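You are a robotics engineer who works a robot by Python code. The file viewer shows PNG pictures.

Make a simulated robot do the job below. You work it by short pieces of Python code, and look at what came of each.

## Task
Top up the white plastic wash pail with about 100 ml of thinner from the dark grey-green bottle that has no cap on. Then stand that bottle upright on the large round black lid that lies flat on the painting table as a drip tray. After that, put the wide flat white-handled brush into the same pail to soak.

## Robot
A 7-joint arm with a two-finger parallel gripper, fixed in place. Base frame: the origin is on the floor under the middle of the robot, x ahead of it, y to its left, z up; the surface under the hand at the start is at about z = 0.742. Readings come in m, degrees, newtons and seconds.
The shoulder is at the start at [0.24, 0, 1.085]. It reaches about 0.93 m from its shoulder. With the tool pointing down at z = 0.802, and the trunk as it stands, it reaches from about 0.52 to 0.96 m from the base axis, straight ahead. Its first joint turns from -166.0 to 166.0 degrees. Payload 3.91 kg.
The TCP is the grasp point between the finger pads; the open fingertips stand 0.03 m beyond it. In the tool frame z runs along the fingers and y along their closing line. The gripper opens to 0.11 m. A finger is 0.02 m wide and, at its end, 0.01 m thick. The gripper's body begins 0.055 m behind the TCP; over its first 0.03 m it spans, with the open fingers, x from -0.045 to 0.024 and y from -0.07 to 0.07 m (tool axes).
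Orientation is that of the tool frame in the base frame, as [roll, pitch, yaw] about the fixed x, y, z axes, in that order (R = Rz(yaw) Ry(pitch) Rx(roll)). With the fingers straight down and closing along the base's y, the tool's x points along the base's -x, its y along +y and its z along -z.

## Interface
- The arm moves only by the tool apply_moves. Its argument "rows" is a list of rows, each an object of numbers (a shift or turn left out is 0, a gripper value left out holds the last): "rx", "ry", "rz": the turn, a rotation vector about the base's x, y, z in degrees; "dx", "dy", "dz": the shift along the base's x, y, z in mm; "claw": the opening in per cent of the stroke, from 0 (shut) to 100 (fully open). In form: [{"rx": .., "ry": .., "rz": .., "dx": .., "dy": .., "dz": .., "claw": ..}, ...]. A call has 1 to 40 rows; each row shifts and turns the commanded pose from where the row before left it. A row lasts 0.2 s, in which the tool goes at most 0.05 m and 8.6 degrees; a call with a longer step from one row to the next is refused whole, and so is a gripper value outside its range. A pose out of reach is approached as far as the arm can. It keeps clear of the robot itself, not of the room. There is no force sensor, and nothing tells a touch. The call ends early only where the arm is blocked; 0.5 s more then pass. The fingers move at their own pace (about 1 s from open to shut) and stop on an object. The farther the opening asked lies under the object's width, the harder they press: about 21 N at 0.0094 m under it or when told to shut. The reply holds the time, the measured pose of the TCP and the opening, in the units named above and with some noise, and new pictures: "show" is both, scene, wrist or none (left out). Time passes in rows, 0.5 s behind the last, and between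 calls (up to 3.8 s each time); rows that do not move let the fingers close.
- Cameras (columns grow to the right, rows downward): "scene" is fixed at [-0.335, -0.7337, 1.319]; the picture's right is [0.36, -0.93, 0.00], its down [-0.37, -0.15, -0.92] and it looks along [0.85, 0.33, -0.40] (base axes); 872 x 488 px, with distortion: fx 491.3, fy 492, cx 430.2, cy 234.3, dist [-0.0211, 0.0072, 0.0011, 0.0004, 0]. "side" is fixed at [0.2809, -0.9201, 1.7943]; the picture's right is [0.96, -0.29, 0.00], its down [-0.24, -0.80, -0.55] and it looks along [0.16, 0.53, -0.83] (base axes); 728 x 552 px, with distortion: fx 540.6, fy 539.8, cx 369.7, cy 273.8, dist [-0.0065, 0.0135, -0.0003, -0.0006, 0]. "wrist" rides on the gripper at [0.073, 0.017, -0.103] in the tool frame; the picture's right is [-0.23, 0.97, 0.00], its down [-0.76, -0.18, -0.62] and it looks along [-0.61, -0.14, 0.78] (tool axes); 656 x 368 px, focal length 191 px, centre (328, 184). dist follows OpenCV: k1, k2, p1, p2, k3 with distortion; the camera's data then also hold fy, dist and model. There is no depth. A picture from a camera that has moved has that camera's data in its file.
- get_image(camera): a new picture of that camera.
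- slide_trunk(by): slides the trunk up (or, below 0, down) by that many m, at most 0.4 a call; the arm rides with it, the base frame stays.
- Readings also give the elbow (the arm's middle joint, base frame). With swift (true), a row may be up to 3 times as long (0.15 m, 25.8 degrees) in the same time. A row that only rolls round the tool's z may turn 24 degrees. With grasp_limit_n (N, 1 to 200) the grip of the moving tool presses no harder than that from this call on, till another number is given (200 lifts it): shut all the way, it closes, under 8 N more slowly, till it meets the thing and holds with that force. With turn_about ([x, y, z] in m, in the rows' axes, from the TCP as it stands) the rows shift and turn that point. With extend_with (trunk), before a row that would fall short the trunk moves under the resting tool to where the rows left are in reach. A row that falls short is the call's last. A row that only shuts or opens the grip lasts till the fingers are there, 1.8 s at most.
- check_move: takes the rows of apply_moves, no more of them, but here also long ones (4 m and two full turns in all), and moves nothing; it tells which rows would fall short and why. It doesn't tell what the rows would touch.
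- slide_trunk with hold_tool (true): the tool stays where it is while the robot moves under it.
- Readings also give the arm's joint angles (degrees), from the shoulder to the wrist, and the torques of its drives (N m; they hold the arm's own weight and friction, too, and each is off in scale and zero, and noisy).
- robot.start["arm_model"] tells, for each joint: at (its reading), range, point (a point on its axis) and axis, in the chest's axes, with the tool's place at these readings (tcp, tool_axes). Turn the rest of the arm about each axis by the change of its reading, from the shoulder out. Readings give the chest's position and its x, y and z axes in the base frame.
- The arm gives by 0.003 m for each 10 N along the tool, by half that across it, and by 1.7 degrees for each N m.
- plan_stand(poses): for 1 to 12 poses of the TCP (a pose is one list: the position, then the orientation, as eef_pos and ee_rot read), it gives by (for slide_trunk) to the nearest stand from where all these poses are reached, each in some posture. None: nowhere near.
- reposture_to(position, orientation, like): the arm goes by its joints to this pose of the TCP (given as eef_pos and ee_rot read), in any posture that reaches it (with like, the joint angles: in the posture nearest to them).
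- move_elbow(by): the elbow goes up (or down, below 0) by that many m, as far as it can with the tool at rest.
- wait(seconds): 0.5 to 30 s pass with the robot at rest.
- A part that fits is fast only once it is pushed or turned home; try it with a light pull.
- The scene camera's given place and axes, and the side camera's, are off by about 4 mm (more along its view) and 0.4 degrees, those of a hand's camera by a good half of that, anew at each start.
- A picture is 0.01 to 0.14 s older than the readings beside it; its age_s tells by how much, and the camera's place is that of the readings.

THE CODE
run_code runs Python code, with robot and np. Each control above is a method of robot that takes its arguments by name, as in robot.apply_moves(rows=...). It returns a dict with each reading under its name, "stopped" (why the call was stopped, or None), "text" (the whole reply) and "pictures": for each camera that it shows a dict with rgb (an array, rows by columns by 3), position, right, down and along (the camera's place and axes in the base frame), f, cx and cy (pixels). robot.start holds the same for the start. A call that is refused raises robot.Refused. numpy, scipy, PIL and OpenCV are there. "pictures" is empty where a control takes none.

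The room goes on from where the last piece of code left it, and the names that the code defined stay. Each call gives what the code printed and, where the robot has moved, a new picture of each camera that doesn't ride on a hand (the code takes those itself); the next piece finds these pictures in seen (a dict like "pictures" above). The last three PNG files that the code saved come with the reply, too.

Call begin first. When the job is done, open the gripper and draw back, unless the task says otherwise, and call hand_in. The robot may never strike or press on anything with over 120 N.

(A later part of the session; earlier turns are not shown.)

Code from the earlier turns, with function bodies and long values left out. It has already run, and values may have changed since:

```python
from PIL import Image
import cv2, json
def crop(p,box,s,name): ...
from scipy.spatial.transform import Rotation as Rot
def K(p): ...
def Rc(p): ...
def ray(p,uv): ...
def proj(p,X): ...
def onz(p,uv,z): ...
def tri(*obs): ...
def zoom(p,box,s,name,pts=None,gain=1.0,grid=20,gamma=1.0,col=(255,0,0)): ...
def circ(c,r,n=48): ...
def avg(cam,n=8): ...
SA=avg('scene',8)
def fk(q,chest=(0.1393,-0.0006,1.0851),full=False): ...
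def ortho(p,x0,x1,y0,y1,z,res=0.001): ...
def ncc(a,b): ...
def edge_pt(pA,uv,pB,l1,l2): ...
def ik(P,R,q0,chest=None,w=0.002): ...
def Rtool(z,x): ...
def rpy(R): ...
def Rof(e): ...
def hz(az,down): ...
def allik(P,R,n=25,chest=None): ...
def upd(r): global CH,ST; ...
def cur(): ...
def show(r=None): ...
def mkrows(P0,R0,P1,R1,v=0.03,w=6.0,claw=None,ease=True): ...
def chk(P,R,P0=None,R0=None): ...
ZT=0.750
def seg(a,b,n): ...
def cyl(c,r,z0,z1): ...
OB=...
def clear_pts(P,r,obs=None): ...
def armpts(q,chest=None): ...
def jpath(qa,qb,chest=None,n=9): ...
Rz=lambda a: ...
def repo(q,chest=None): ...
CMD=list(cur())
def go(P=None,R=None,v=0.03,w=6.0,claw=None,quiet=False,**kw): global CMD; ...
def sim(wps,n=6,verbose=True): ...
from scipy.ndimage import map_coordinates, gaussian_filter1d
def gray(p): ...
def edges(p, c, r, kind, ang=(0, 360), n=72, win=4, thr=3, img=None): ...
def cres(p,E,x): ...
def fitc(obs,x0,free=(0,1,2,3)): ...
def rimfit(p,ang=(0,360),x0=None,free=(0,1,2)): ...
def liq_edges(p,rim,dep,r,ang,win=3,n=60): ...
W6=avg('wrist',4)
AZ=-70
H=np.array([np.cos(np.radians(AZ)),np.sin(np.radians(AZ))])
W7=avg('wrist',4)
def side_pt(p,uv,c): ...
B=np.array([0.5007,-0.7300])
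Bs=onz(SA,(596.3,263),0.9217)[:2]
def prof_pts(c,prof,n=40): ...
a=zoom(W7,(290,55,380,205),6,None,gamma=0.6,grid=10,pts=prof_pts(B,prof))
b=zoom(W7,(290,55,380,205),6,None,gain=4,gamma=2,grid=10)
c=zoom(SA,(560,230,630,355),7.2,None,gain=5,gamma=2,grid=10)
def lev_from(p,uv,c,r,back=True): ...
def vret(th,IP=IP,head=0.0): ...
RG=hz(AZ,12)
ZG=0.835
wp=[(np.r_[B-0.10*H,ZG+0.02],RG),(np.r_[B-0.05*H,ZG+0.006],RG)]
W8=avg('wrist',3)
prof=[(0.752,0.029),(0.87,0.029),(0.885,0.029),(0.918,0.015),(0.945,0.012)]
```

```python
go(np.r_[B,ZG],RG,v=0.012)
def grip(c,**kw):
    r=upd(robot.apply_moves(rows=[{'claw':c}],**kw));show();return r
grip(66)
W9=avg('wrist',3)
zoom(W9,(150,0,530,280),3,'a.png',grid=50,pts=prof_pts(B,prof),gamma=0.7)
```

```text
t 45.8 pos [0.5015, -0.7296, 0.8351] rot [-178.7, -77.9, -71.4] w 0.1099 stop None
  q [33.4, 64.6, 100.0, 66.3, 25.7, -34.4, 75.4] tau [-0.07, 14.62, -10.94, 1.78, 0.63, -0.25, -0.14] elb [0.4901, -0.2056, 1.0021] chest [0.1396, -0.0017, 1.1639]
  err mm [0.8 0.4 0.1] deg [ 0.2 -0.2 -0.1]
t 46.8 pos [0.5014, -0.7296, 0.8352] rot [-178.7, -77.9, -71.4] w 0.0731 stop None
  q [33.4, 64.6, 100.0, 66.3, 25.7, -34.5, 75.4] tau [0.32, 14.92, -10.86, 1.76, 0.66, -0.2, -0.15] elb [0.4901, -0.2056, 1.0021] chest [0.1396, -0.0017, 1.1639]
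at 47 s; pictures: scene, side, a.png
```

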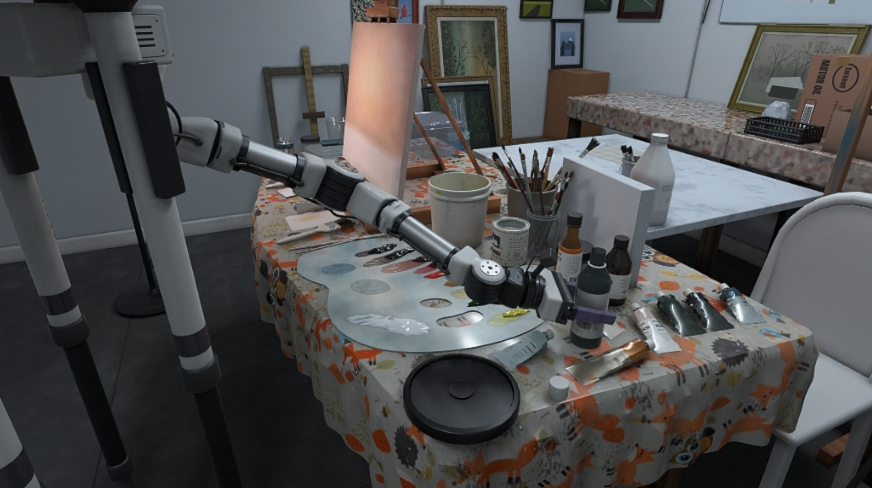

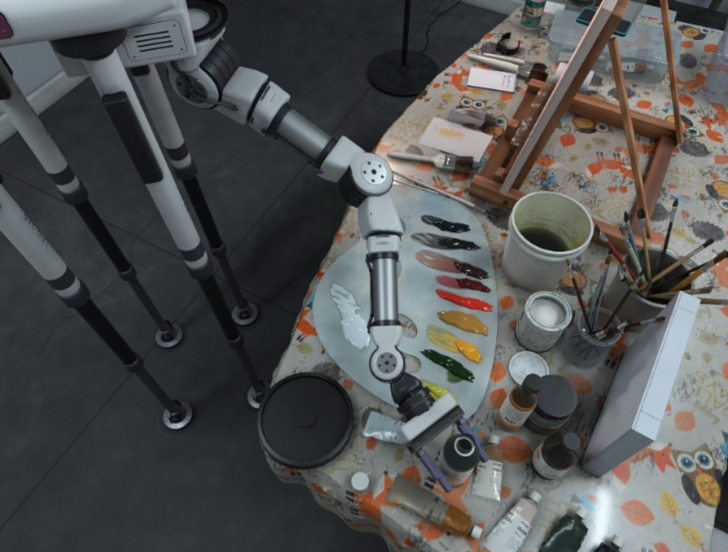

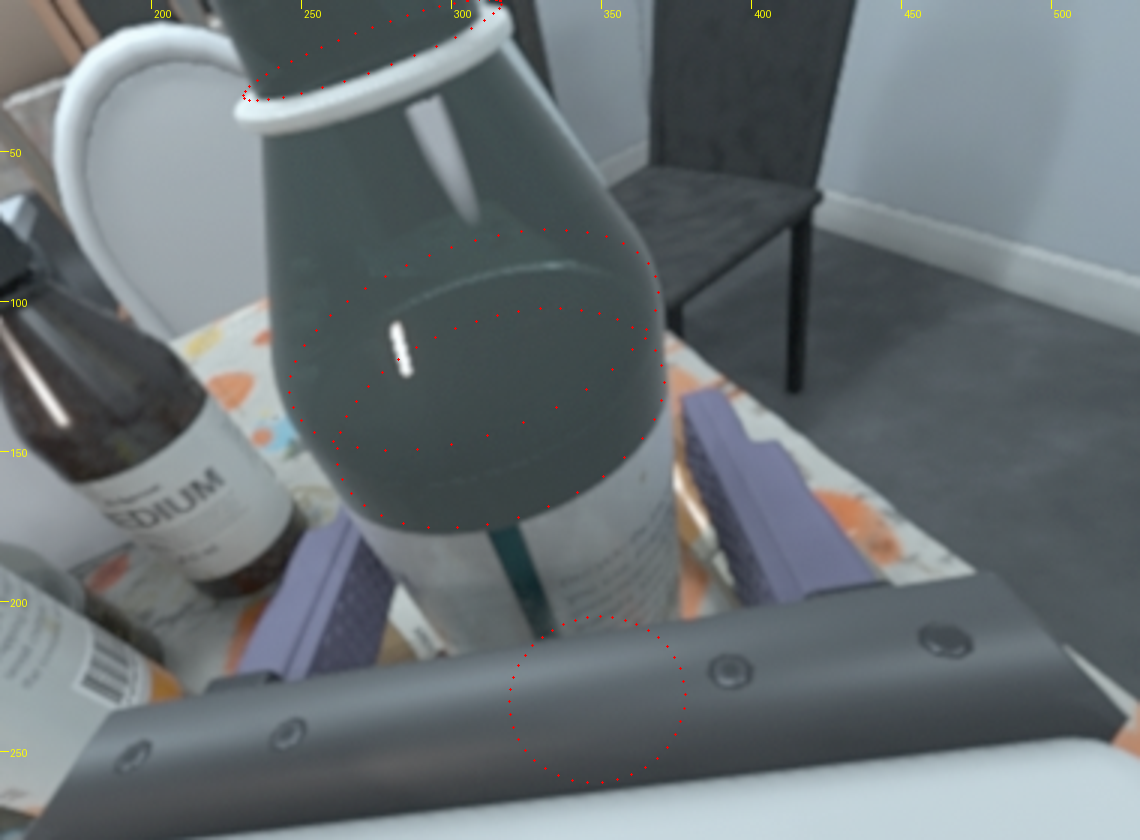

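```python
grip(56); grip(48); grip(0)
PG,RGm=cur()
W10=avg('wrist',3)
go(np.r_[B,ZG+0.04],RG,v=0.012)
W11=avg('wrist',3)
a=zoom(W10,(200,0,450,240),3,None,grid=50,gamma=0.7);b=zoom(W11,(200,0,450,240),3,None,grid=50,gamma=0.7)
Image.fromarray(np.hstack([a,b])).save('a.png')
```

```text
t 47.6 pos [0.5014, -0.7296, 0.8352] rot [-178.7, -77.9, -71.4] w 0.0619 stop None
  q [33.4, 64.6, 100.0, 66.3, 25.7, -34.5, 75.4] tau [0.12, 14.84, -10.96, 1.74, 0.63, -0.21, -0.18] elb [0.4901, -0.2056, 1.0021] chest [0.1396, -0.0017, 1.1639]
t 48.4 pos [0.5016, -0.7296, 0.8352] rot [-179.0, -77.8, -71.2] w 0.0588 stop None
  q [33.4, 64.6, 99.9, 66.3, 25.7, -34.4, 75.4] tau [0.52, 14.49, -10.87, 1.9, 0.76, -0.13, -0.14] elb [0.4901, -0.2056, 1.0021] chest [0.1396, -0.0017, 1.1639]
t 48.8 pos [0.5017, -0.7296, 0.8352] rot [-179.2, -77.7, -71.0] w 0.0587 stop None
  q [33.4, 64.6, 99.9, 66.3, 25.7, -34.4, 75.4] tau [0.43, 14.73, -10.93, 1.93, 0.67, -0.09, -0.16] elb [0.4901, -0.2056, 1.0021] chest [0.1396, -0.0017, 1.1639]
t 50.5 pos [0.5002, -0.729, 0.8749] rot [-179.0, -77.8, -71.1] w 0.0587 stop None
  q [31.4, 68.8, 100.5, 72.0, 18.5, -36.8, 80.0] tau [0.12, 16.45, -13.2, 1.8, 1.0, -0.18, -0.15] elb [0.5063, -0.2028, 1.0272] chest [0.1397, -0.0019, 1.1639]
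  err mm [-0.5  1.  -0.1] deg [ 0.3 -0.1 -0.1]
at 51 s; pictures: scene, side, a.png
```

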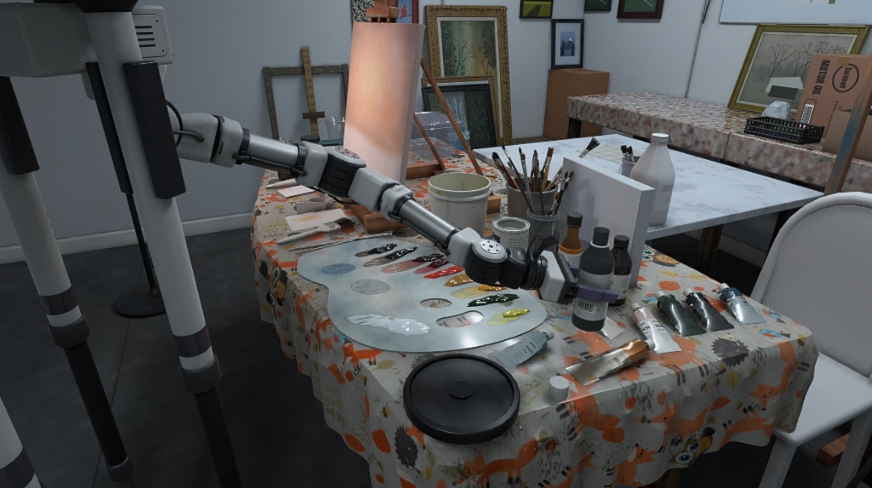

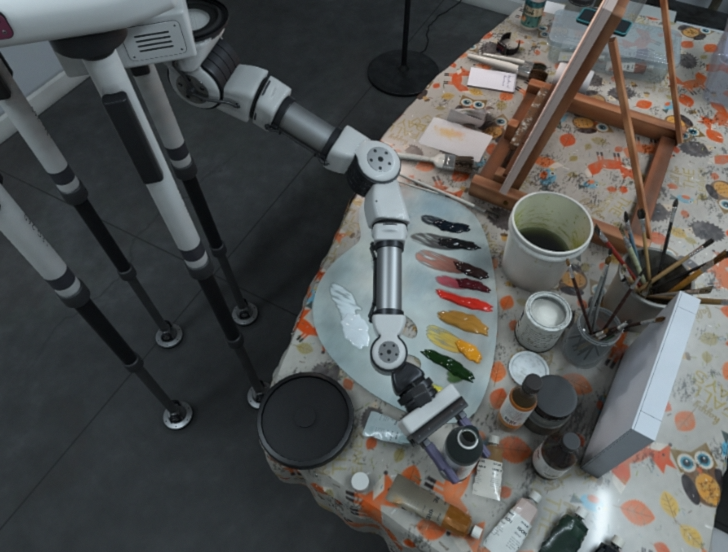

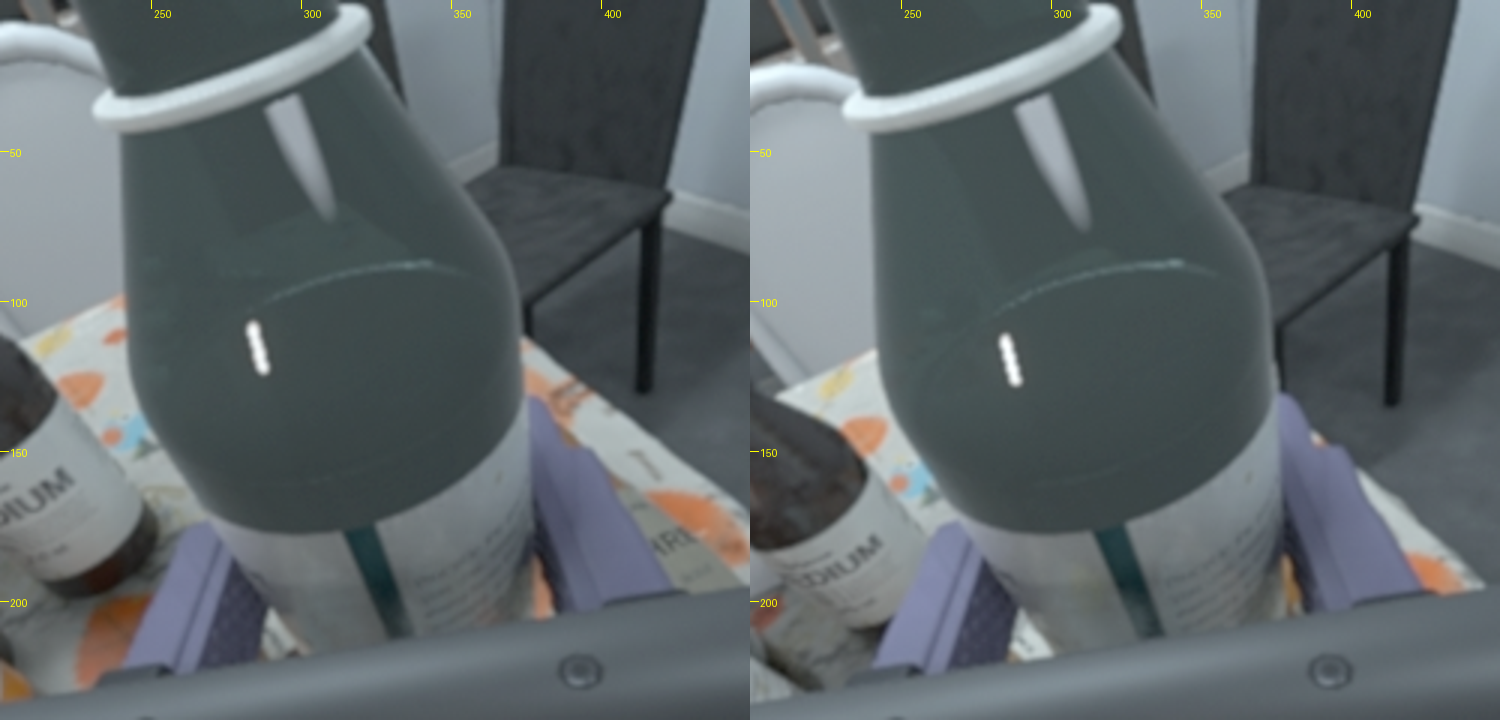

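```python
BX=np.r_[PG[:2],ZT]   # bottle base centre at grasp
b_t=RGm.T@(BX-PG); A_t=RGm.T@np.array([0,0,1.])
E=edges(W10,np.r_[PG[:2],0.879],0.028,0,ang=(-110,-35),n=30,win=8,thr=0)
print([lev_from(W10,e,PG[:2],0.028) for e in E[::3]],[lev_from(W10,uv,PG[:2],0.028,False) for uv in[(298,160),(324,155)]])
for uv in[(240,60),(242,118),(367,88),(373,125),(376,160),(270,173),(238,28),(230,2),(308,4),(232,38),(322,7),(240,45),(320,18),(352,64)]: print(uv,side_pt(W10,uv,PG[:2]))
print('ring front',lev_from(W10,(280,31),PG[:2],0.0155,False))
def Raxis(k,a): return Rot.from_rotvec(np.array(k,float)*np.radians(a)).as_matrix()
PC=np.array([0.849,-0.354]);ZR=0.927;LB=0.193;RL=0.0115
AZP=-68;pdir=np.array([np.cos(np.radians(AZP+90)),np.sin(np.radians(AZP+90)),0]);kax=np.cross([0,0,1],pdir)
RU=Rz(AZP-AZ)@RG
lipv=np.array([0,0,ZT+LB-ZG])+RL*pdir
def pour_pose(th,back=0.022,h=0.058):
    Q=Raxis(kax,th);L=np.r_[PC,ZR+h]-back*pdir
    return L-Q@lipv,Q@RU
def pp(th):
    s=np.clip((70-th)/70,0,1)
    return pour_pose(th,0.022+0.14*s**1.2,0.058+0.15*s)
def botpts(P,R):
    s=np.array([0.01,0.04,0.07,0.1,0.13,0.155,0.175,0.185]);r=np.array([.033,.031,.031,.031,.031,.022,.016,.014])
    return P+(b_t+s[:,None]*A_t)@R.T,r
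def handpts(P,R):
    g=[[x,y,z] for x in(-0.005,0.005) for y in(-0.042,0.042) for z in(-0.04,-0.02,0,0.022)];r=[0.01]*len(g)
    g2=[[x,y,z] for x in(-0.035,-0.01,0.014) for y in(-0.06,-0.03,0,0.03,0.06) for z in(-0.065,-0.09)];r+=[0.013]*len(g2)
    g3=[[0.073,0.017,-0.11],[0,0,-0.13],[0,0,-0.17],[0,0,-0.205]];r+=[0.025,0.05,0.05,0.065]
    return P+np.array(g+g2+g3)@R.T,np.array(r)
OB['pail']=np.vstack([circ([*PC,z],r,60) for z,r in[(0.929,0.083),(0.91,0.085),(0.89,0.08),(0.87,0.078),(0.85,0.076)]])
for th in(0,15,30,45,60,70,76,80,84,88):
    P,R=pp(th);print(th,P,'bottle',clear_pts(*botpts(P,R)),'hand',clear_pts(*handpts(P,R)))
wp=[(np.r_[B,0.93],RG),(np.array([0.50,-0.62,1.04]),RG),pp(0)]
sim(wp+[pp(t) for t in(20,40,60,70,78,88)],n=3)
```

```text
[np.float64(0.8801), np.float64(0.8795), np.float64(0.8793), np.float64(0.8792), np.float64(0.879), np.float64(0.8789), np.float64(0.8788), np.float64(0.8786), np.float64(0.8787), np.float64(0.8786)] [np.float64(0.8786), np.float64(0.8778)]
(240, 60) (np.float64(0.9103), np.float64(0.0158))
(242, 118) (np.float64(0.8933), np.float64(0.026))
(367, 88) (np.float64(0.8885), np.float64(-0.0292))
(373, 125) (np.float64(0.8707), np.float64(-0.0308))
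(376, 160) (np.float64(0.8471), np.float64(-0.0314))
(270, 173) (np.float64(0.863), np.float64(0.0293))
(238, 28) (np.float64(0.9182), np.float64(0.0116))
(230, 2) (np.float64(0.9242), np.float64(0.0104))
(308, 4) (np.float64(0.9179), np.float64(-0.0127))
(232, 38) (np.float64(0.9165), np.float64(0.0148))
(322, 7) (np.float64(0.9162), np.float64(-0.0169))
(240, 45) (np.float64(0.9141), np.float64(0.0135))
(320, 18) (np.float64(0.9137), np.float64(-0.0156))
(352, 64) (np.float64(0.8981), np.float64(-0.0243))
ring front 0.9161
0 [ 0.6881 -0.419   1.027 ] bottle (np.float64(0.061), 'pail') hand (np.float64(0.073), 'brushes')
15 [ 0.6952 -0.4161  1.0015] bottle (np.float64(0.068), 'pail') hand (np.float64(0.05), 'pail')
30 [ 0.703  -0.413   0.9829] bottle (np.float64(0.061), 'pail') hand (np.float64(0.035), 'pail')
45 [ 0.7125 -0.4091  0.9703] bottle (np.float64(0.044), 'pail') hand (np.float64(0.015), 'pail')
60 [ 0.724  -0.4045  0.9624] bottle (np.float64(0.026), 'pail') hand (np.float64(0.007), 'pail')
70 [ 0.7309 -0.4017  0.9589] bottle (np.float64(0.014), 'pail') hand (np.float64(0.004), 'pail')
76 [ 0.7289 -0.4025  0.97  ] bottle (np.float64(0.021), 'pail') hand (np.float64(0.011), 'pail')
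80 [ 0.7281 -0.4028  0.9776] bottle (np.float64(0.025), 'pail') hand (np.float64(0.016), 'pail')
84 [ 0.7279 -0.4029  0.9851] bottle (np.float64(0.03), 'pail') hand (np.float64(0.019), 'pail')
88 [ 0.7282 -0.4028  0.9927] bottle (np.float64(0.034), 'pail') hand (np.float64(0.023), 'pail')
sim [ 0.5007 -0.73    0.93  ] [ 30.  75. 100.  78.  10. -40.  84.] 0.0 elb [ 0.52 -0.2   1.06] (np.float64(0.044), 'orange')
sim [ 0.5  -0.62  1.04] [ 12.  87. 100. 109.  -3. -50.  90.] 0.0 elb [ 0.58 -0.11  1.14] (np.float64(0.046), 'orange')
sim [ 0.6881 -0.419   1.027 ] [-25.  88. 103. 114.   3. -22.  90.] 0.0 elb [0.58 0.12 1.14] (np.float64(0.072), 'brushes')
sim [ 0.6976 -0.4151  0.9946] [-27.  80. 102. 110.  -2. -13.  84.] 0.0 elb [0.57 0.13 1.09] (np.float64(0.036), 'pail')
sim [ 0.7091 -0.4105  0.9739] [-28.  75. 102. 105. -10.  -4.  76.] 0.0 elb [0.56 0.13 1.06] (np.float64(0.01), 'pail')
sim [ 0.724  -0.4045  0.9624] [-28.  73. 102.  99. -18.   5.  67.] 0.0 elb [0.56 0.13 1.05] (np.float64(0.005), 'pail')
sim [ 0.7309 -0.4017  0.9589] [-28.  72. 103.  97. -23.   9.  62.] 0.0 elb [0.56 0.13 1.05] (np.float64(0.006), 'pail')
sim [ 0.7284 -0.4027  0.9738] [-28.  73. 102.  98. -27.   9.  58.] 0.0 elb [0.56 0.13 1.05] (np.float64(0.01), 'pail')
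sim [ 0.7282 -0.4028  0.9927] [-28.  74. 101.  99. -31.  10.  52.] 0.0 elb [0.56 0.13 1.06] (np.float64(0.021), 'pail')
every row is in reach
at 51 s; pictures: scene, side
```

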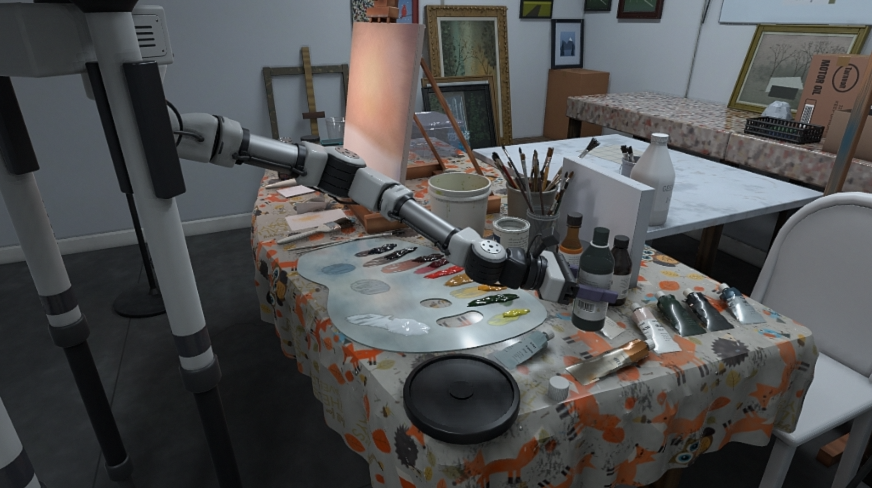

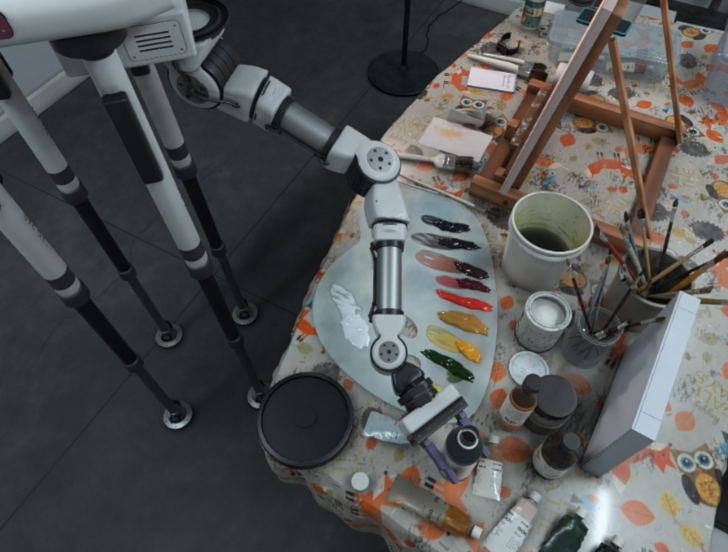

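```python
AZP=-64;pdir=np.array([np.cos(np.radians(AZP+90)),np.sin(np.radians(AZP+90)),0]);kax=np.cross([0,0,1],pdir)
RU=Rz(AZP-AZ)@RG
lipv=np.array([0,0,ZT+LB-ZG])+RL*pdir
def pp(th):
    s=np.clip((70-th)/70,0,1)
    return pour_pose(th,0.022+0.14*s**1.2,0.074+0.14*s-np.clip(th-70,0,16)*0.0008)
for th in(0,15,30,45,60,70,76,80,84,88):
    P,R=pp(th);print(th,P,'bottle',clear_pts(*botpts(P,R)),'hand',clear_pts(*handpts(P,R)))
go(np.r_[B,0.93],RG,v=0.02,quiet=True)
go([0.50,-0.62,1.04],RG,v=0.025,quiet=True)
go(*pp(0),v=0.025)
upd(robot.move_elbow(by=0.1));show()
W12=avg('wrist',4)
zoom(W12,(0,0,656,368),2,'a.png',grid=50,pts=circ([*PC,ZR],0.08),gamma=0.8)
```

```text
0 [ 0.6931 -0.4301  1.033 ] bottle (np.float64(0.062), 'pail') hand (np.float64(0.066), 'brushes')
15 [ 0.6999 -0.4267  1.0097] bottle (np.float64(0.07), 'pail') hand (np.float64(0.055), 'pail')
30 [ 0.7075 -0.423   0.9932] bottle (np.float64(0.066), 'pail') hand (np.float64(0.042), 'pail')
45 [ 0.7167 -0.4185  0.9828] bottle (np.float64(0.053), 'pail') hand (np.float64(0.025), 'pail')
60 [ 0.7278 -0.4131  0.977 ] bottle (np.float64(0.037), 'pail') hand (np.float64(0.008), 'pail')
70 [ 0.7345 -0.4099  0.9749] bottle (np.float64(0.028), 'pail') hand (np.float64(0.006), 'pail')
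76 [ 0.7325 -0.4108  0.9812] bottle (np.float64(0.032), 'pail') hand (np.float64(0.012), 'pail')
80 [ 0.7318 -0.4111  0.9856] bottle (np.float64(0.033), 'pail') hand (np.float64(0.015), 'pail')
84 [ 0.7316 -0.4113  0.9899] bottle (np.float64(0.035), 'pail') hand (np.float64(0.019), 'pail')
88 [ 0.7319 -0.4111  0.9959] bottle (np.float64(0.037), 'pail') hand (np.float64(0.023), 'pail')
t 57.7 pos [0.6935, -0.4302, 1.0325] rot [-179.8, -77.8, -64.6] w 0.0587 stop None
  q [-22.2, 89.0, 102.9, 113.9, 1.6, -27.6, 88.8] tau [0.64, 11.94, -15.7, 0.38, 0.84, -0.06, -0.15] elb [0.5833, 0.1046, 1.1508] chest [0.1399, 0.0009, 1.1649]
  err mm [ 0.4 -0.1 -0.5] deg [ 0.2  0.  -0.4]
t 58.9 pos [0.6933, -0.4305, 1.032] rot [-179.7, -77.8, -64.6] w 0.0587 stop None
  q [-16.3, 106.3, 115.2, 114.0, 21.2, -31.2, 52.7] tau [0.6, 12.98, -13.97, -2.16, 0.7, -0.85, -0.12] elb [0.5854, 0.0665, 1.2481] chest [0.1397, 0.0, 1.1618]
at 59 s; pictures: scene, side, a.png
```

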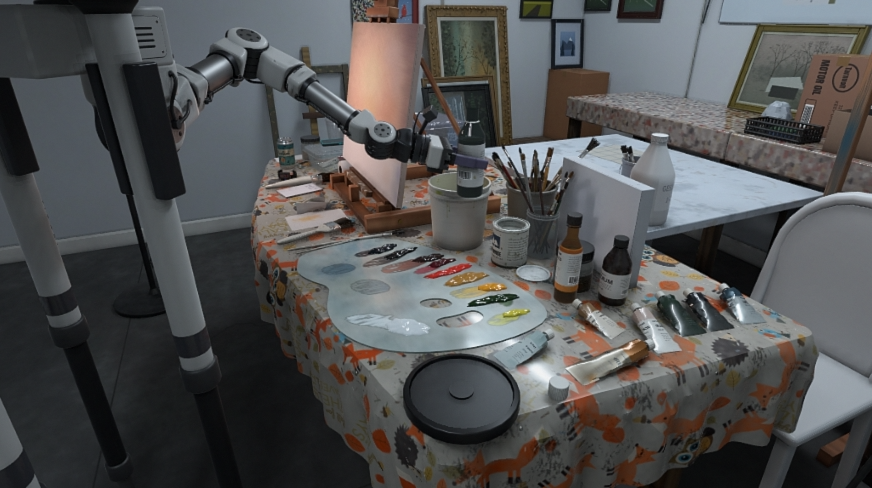

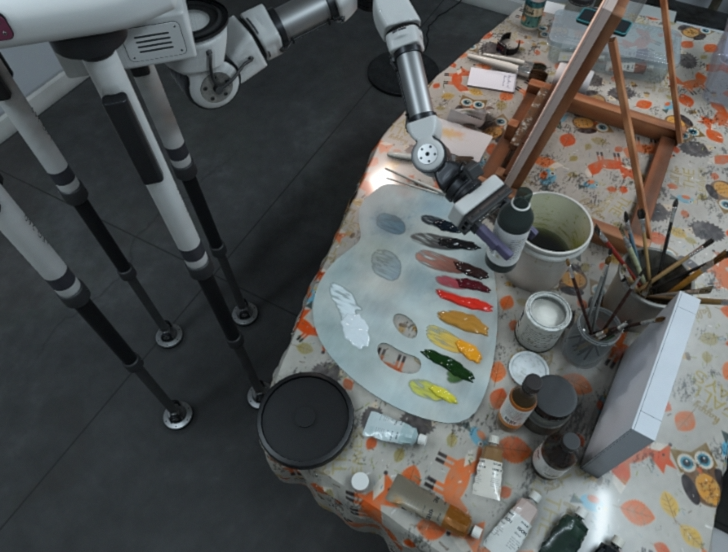

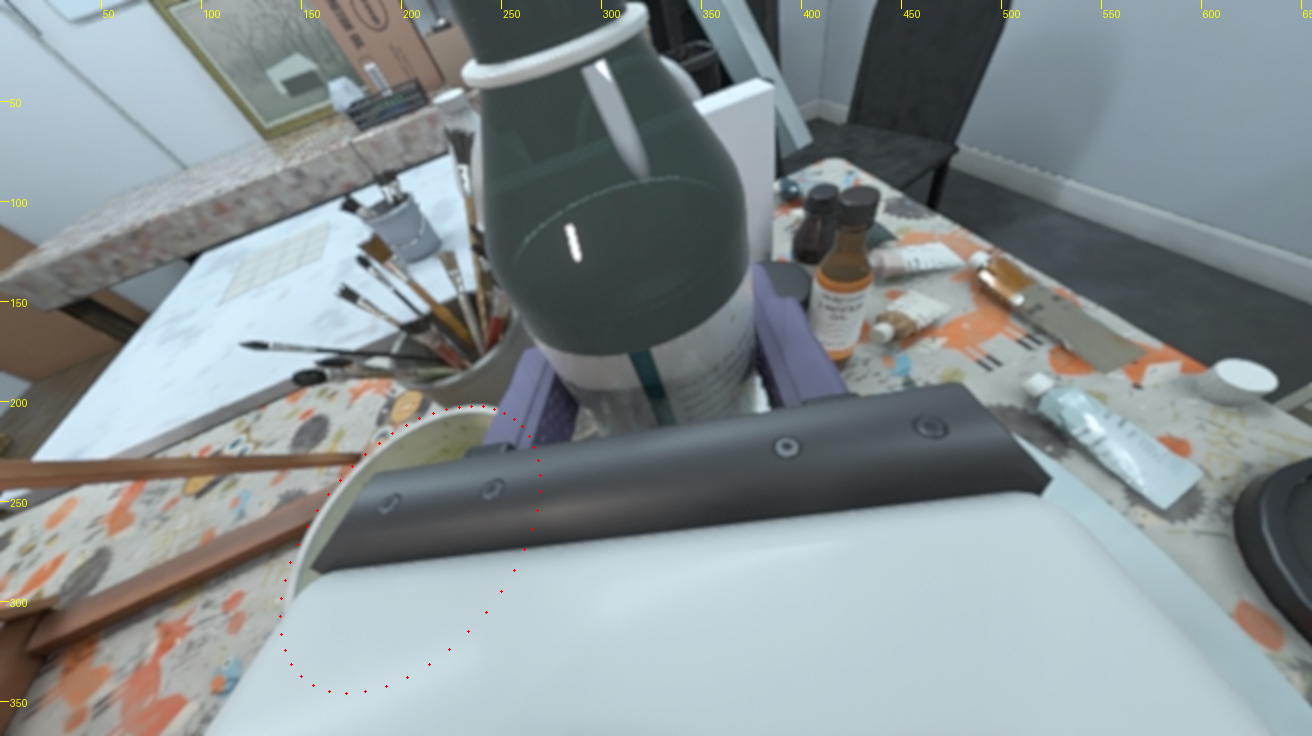

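```python
def pp(th):
    s=np.clip((70-th)/70,0,1)
    return pour_pose(th,0.023+0.139*s**1.15,0.09+0.124*s-np.clip(th-70,0,16)*0.0014)
for th in(0,30,45,60,66,70,76,80,84,88):
    P,R=pp(th);print(th,P,'bottle',clear_pts(*botpts(P,R)),'hand',clear_pts(*handpts(P,R)))
def tilt_rows(ths):
    P0,R0=CMD;rows=[]
    for th in ths:
        P,R=pp(th);dp=(P-P0)*1e3;rv=Rot.from_matrix(R@R0.T).as_rotvec(degrees=True)
        rows.append(dict(dx=float(dp[0]),dy=float(dp[1]),dz=float(dp[2]),rx=float(rv[0]),ry=float(rv[1]),rz=float(rv[2])));P0,R0=P,R
    return rows,[P0,R0]
def tilt_now():
    P,R=cur();a=R@A_t;return np.degrees(np.arccos(a[2]))
def tilt(ths,**kw):
    global CMD
    rows,c=tilt_rows(ths);r=upd(robot.apply_moves(rows=rows,**kw))
    if r['stopped']: print('STOPPED',r['stopped']);CMD=list(cur())
    else: CMD=c
    P,R=cur();print('t',r['time'],'tilt',tilt_now().round(2),'mouth',P+R@(b_t+LB*A_t),'q',r['joint angles'],'w',r['width'])
    return r
print(robot.check_move(rows=tilt_rows(np.arange(4,89,4))[0])['text'])
tilt([1,3]+list(np.arange(6,61,4))+[61,63,64.5,65.5,66])
W13=avg('wrist',2);D1=avg('side',2);S1=avg('scene',2)
P,R=cur();mc=P+(b_t+LB*A_t+0.012*np.array([np.cos(t)*np.array([0,1,0])+np.sin(t)*np.cross(A_t,[0,1,0]) for t in np.linspace(0,6.28,16)]))@R.T
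zoom(W13,(0,0,656,368),2,'a.png',grid=50,gamma=0.8)
a=zoom(D1,(440,150,620,320),4,None,pts=mc);b=zoom(S1,(380,90,560,260),4,None,pts=mc)
Image.fromarray(np.hstack([a,b])).save('b.png')
```

```text
0 [ 0.6931 -0.4301  1.033 ] bottle (np.float64(0.062), 'pail') hand (np.float64(0.066), 'brushes')
30 [ 0.7052 -0.4241  1.0001] bottle (np.float64(0.067), 'brushes') hand (np.float64(0.047), 'pail')
45 [ 0.7141 -0.4198  0.993 ] bottle (np.float64(0.063), 'pail') hand (np.float64(0.034), 'pail')
60 [ 0.7258 -0.4141  0.9907] bottle (np.float64(0.05), 'pail') hand (np.float64(0.018), 'pail')
66 [ 0.7308 -0.4117  0.9907] bottle (np.float64(0.045), 'pail') hand (np.float64(0.013), 'pail')
70 [ 0.7336 -0.4103  0.9909] bottle (np.float64(0.043), 'pail') hand (np.float64(0.011), 'pail')
76 [ 0.7316 -0.4112  0.9936] bottle (np.float64(0.044), 'pail') hand (np.float64(0.016), 'pail')
80 [ 0.7309 -0.4116  0.9956] bottle (np.float64(0.043), 'pail') hand (np.float64(0.018), 'pail')
84 [ 0.7307 -0.4117  0.9975] bottle (np.float64(0.042), 'pail') hand (np.float64(0.022), 'pail')
88 [ 0.731  -0.4116  1.0023] bottle (np.float64(0.044), 'pail') hand (np.float64(0.026), 'pail')
every row is in reach
t 63.2 tilt 66.11 mouth [ 0.8207 -0.3693  1.034 ] q [-27.1, 72.7, 98.6, 100.9, 14.4, -0.6, 27.9] w 0.0587
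at 64 s; pictures: scene, side, a.png, b.png
```

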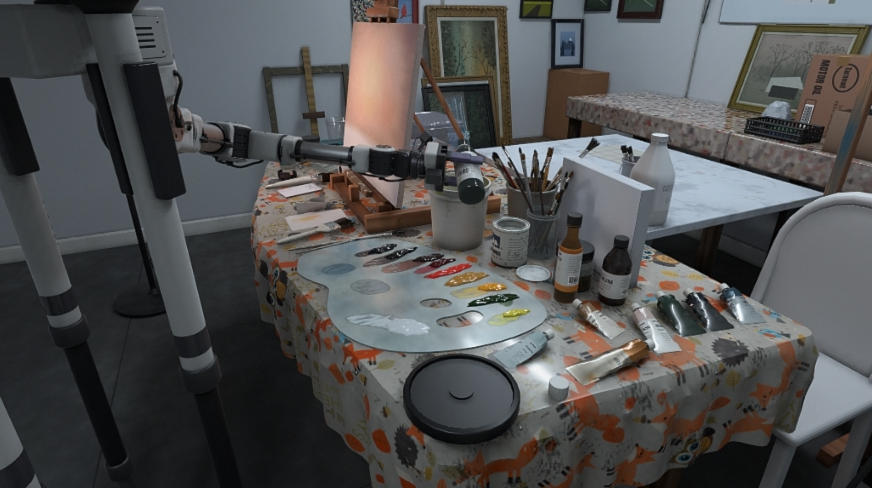

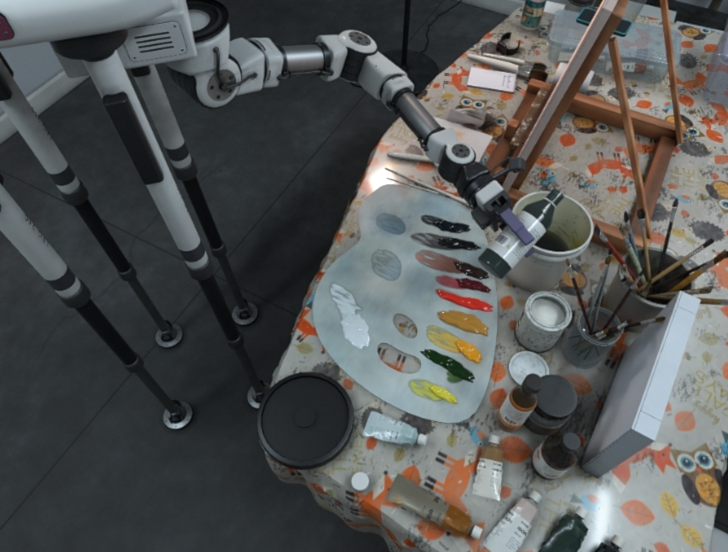

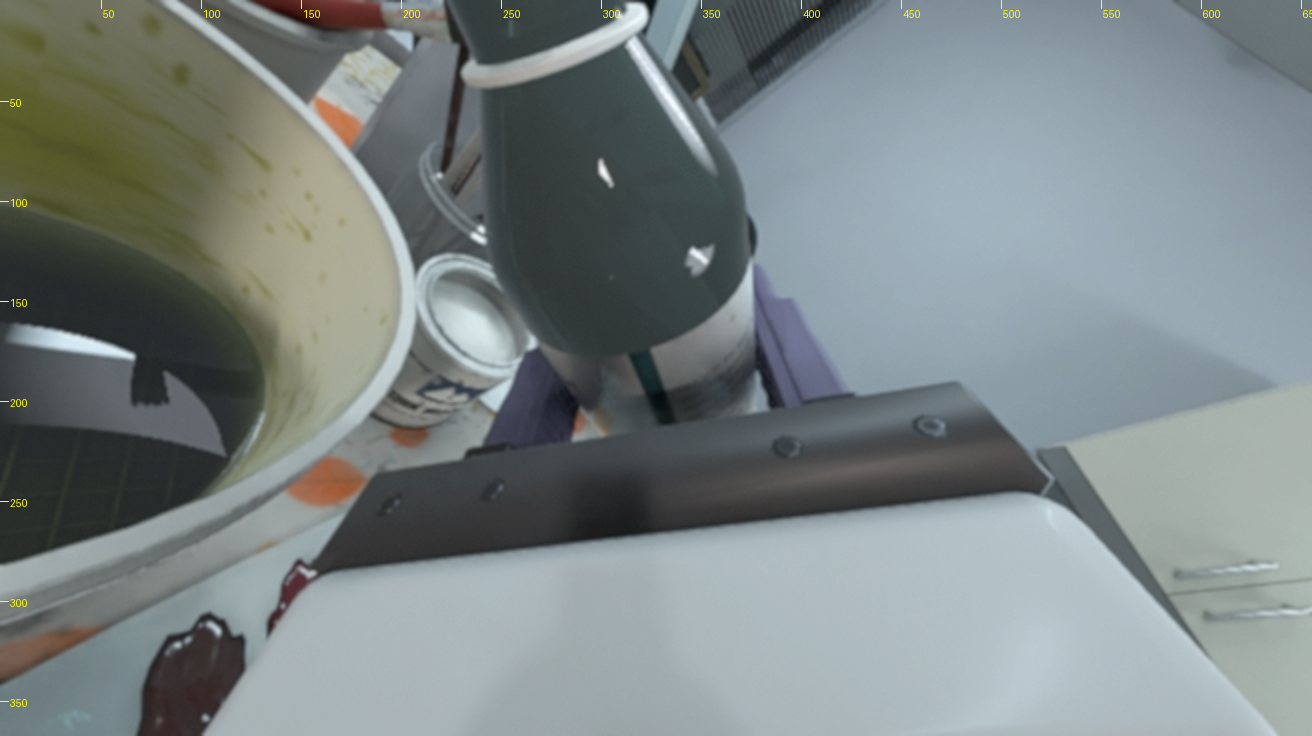

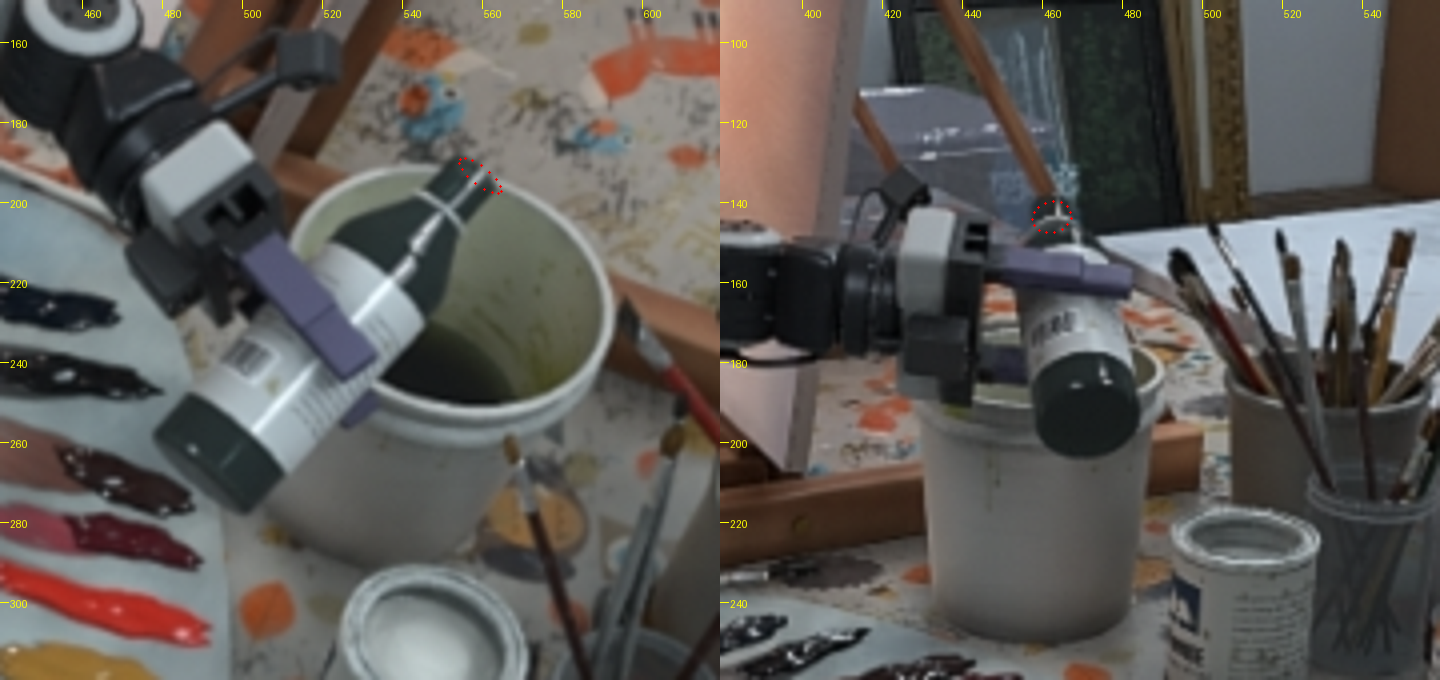

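```python
def wall_r(z): return 0.0688+(z-0.822)*(0.077-0.0688)/(0.927-0.822)
ZS=np.arange(0.80,0.94,0.00025)
def unwrap(p,c,angs,dz=0.0):
    A,Z=np.meshgrid(np.radians(angs),ZS);r=wall_r(Z)
    P=np.c_[(c[0]+r*np.cos(A)).ravel(),(c[1]+r*np.sin(A)).ravel(),Z.ravel()+dz]
    uv=proj(p,P);img=p.get('f32',p['rgb']).astype(np.float32)
    return cv2.remap(img,uv[:,0].reshape(A.shape).astype(np.float32),uv[:,1].reshape(A.shape).astype(np.float32),cv2.INTER_CUBIC)
def gauge(p,angs=np.arange(-125,-60,0.5),c=None,dz=0,ret=False):
    c=PC if c is None else c
    U=unwrap(p,c,angs,dz);g=np.log(U.mean(2)+10);n=len(angs)//6;out=[]
    for k in range(6):
        pr=g[:,k*n:(k+1)*n].mean(1);d=gaussian_filter1d(pr,2,order=1);d2=gaussian_filter1d(pr,3,order=2)
        m=(ZS>0.815)&(ZS<0.84);zl=ZS[m][np.argmin(d2[m])]
        m=(ZS>0.915)&(ZS<0.935);zr=ZS[m][np.argmax(d[m])]
        out.append((zl,zr))
    return (np.array(out),U) if ret else np.array(out)
W13=avg('wrist',4)
angs=np.arange(-160,-20,0.25)
U=unwrap(W13,PC,angs);Image.fromarray(np.clip(U[::-1],0,255).astype(np.uint8)).resize((1120,1120)).save('a.png')
print(gauge(W13).T)
zoom(W13,(0,0,240,320),3,'b.png',pts=np.vstack([circ([*PC,0.822],0.0688,72),circ([*PC,ZR],0.0797,72)]))
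```

```text
[[0.8192 0.82   0.8205 0.8212 0.8215 0.822 ]
 [0.9237 0.924  0.9245 0.9247 0.925  0.9252]]
at 64 s; pictures: a.png, b.png
```

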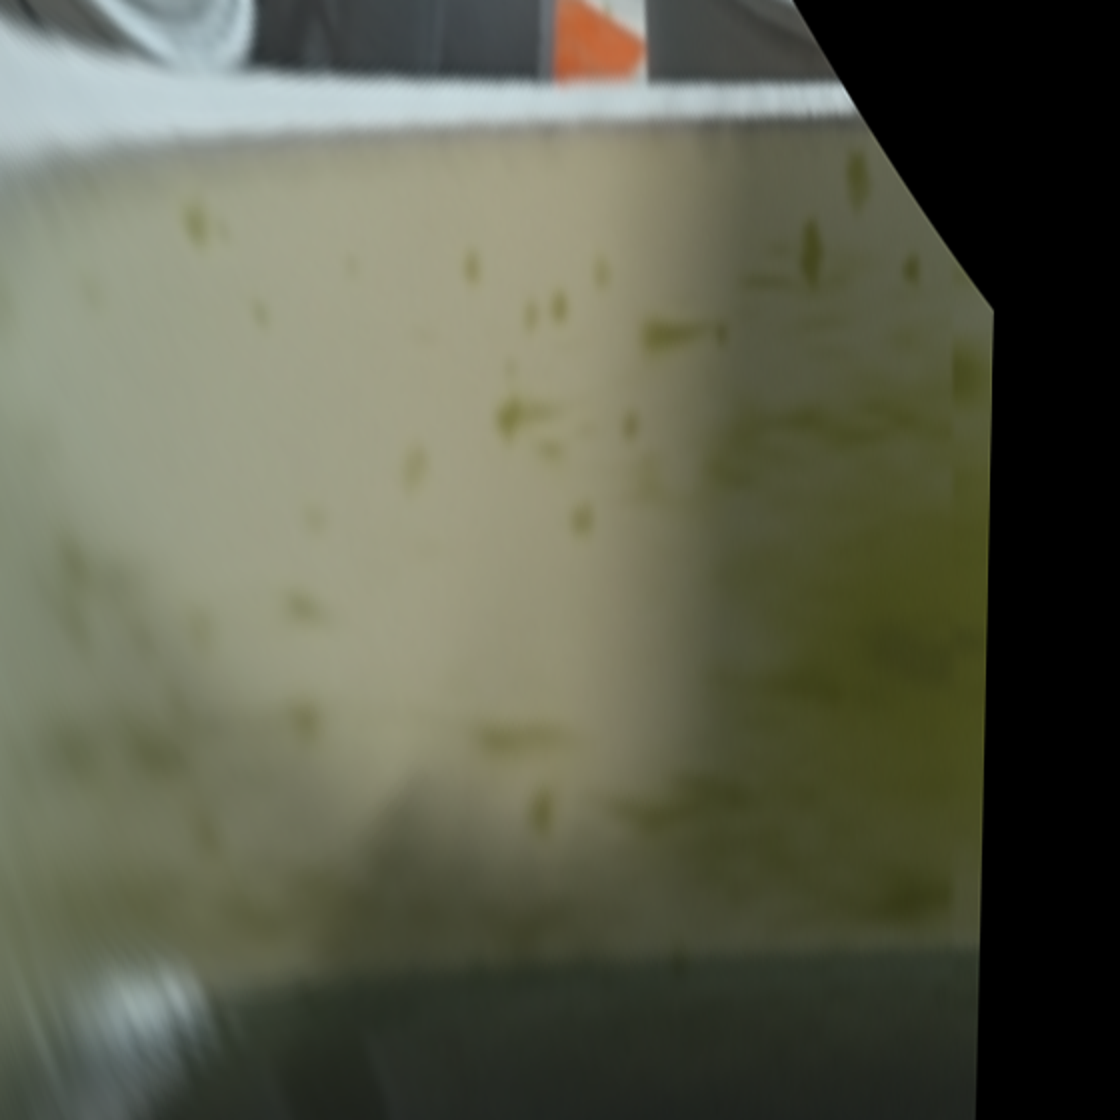

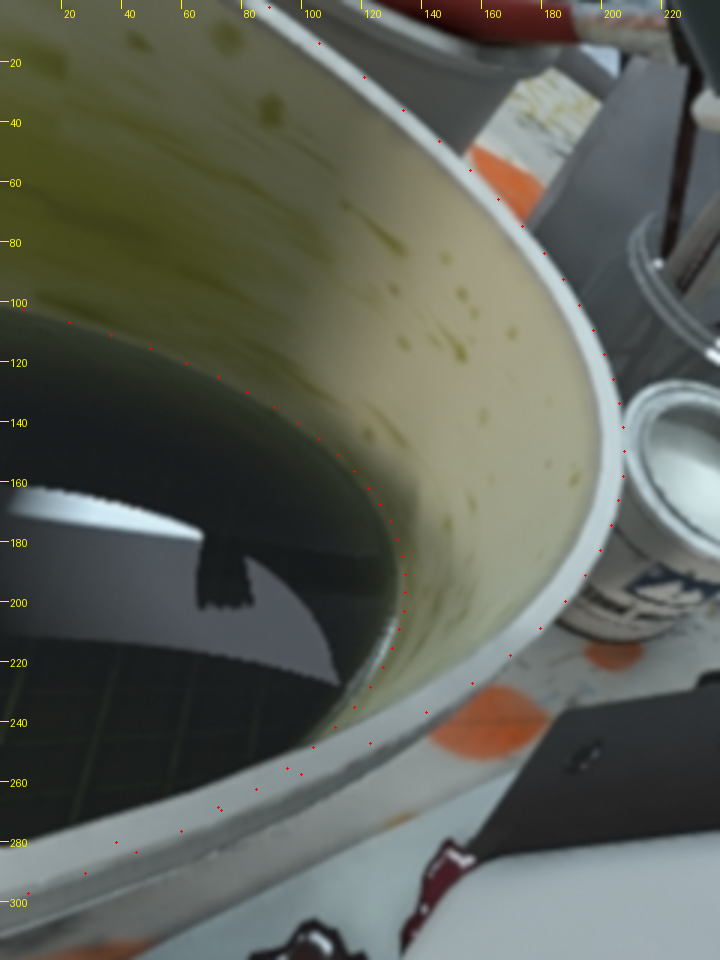

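```python
def peak(d,lo_,hi_):
    m=np.where((ZS>lo_)&(ZS<hi_))[0];i=m[np.argmax(d[m])];a,b,c=d[i-1:i+2];return ZS[i]+0.00025*0.5*(a-c)/(a-2*b+c-1e-12)
def gauge(p,c=None):
    c=PC+[0.002,0.0005] if c is None else c
    angs=np.arange(-104,-56,0.5);U=unwrap(p,c,angs);g=np.log(U[...,:2].mean(2)+10);n=len(angs)//4;out=[]
    for k in range(4):
        pr=g[:,k*n:(k+1)*n].mean(1);d=gaussian_filter1d(pr,2,order=1)
        out.append((peak(d,0.816,0.836),peak(d,0.918,0.932)))
    o=np.array(out);return o
g0=gauge(W13);print(g0.T,(g0[:,1]-g0[:,0]))
tilt([67,68.5,70,71,72]);upd(robot.wait(seconds=1))
W14=avg('wrist',3);g1=gauge(W14);print(g1.T,(g1[:,1]-g1[:,0]))
zoom(W14,(0,0,400,320),3,'a.png',gamma=0.7)
```

```text
code31:6: RuntimeWarning: invalid value encountered in log
  angs=np.arange(-104,-56,0.5);U=unwrap(p,c,angs);g=np.log(U[...,:2].mean(2)+10);n=len(angs)//4;out=[]
[[0.8206 0.8204 0.8203 0.8201]
 [0.9253 0.9253 0.9251 0.925 ]] [0.1048 0.1049 0.1048 0.1049]
t 65.0 tilt 71.94 mouth [ 0.8251 -0.3655  1.0249] q [-27.3, 71.3, 97.8, 100.5, 12.2, 0.2, 25.6] w 0.0587
[[0.8187 0.8186 0.8185 0.8184]
 [0.9245 0.9244 0.9244    nan]] [0.1057 0.1058 0.1059    nan]
at 66 s; pictures: scene, side, a.png
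```

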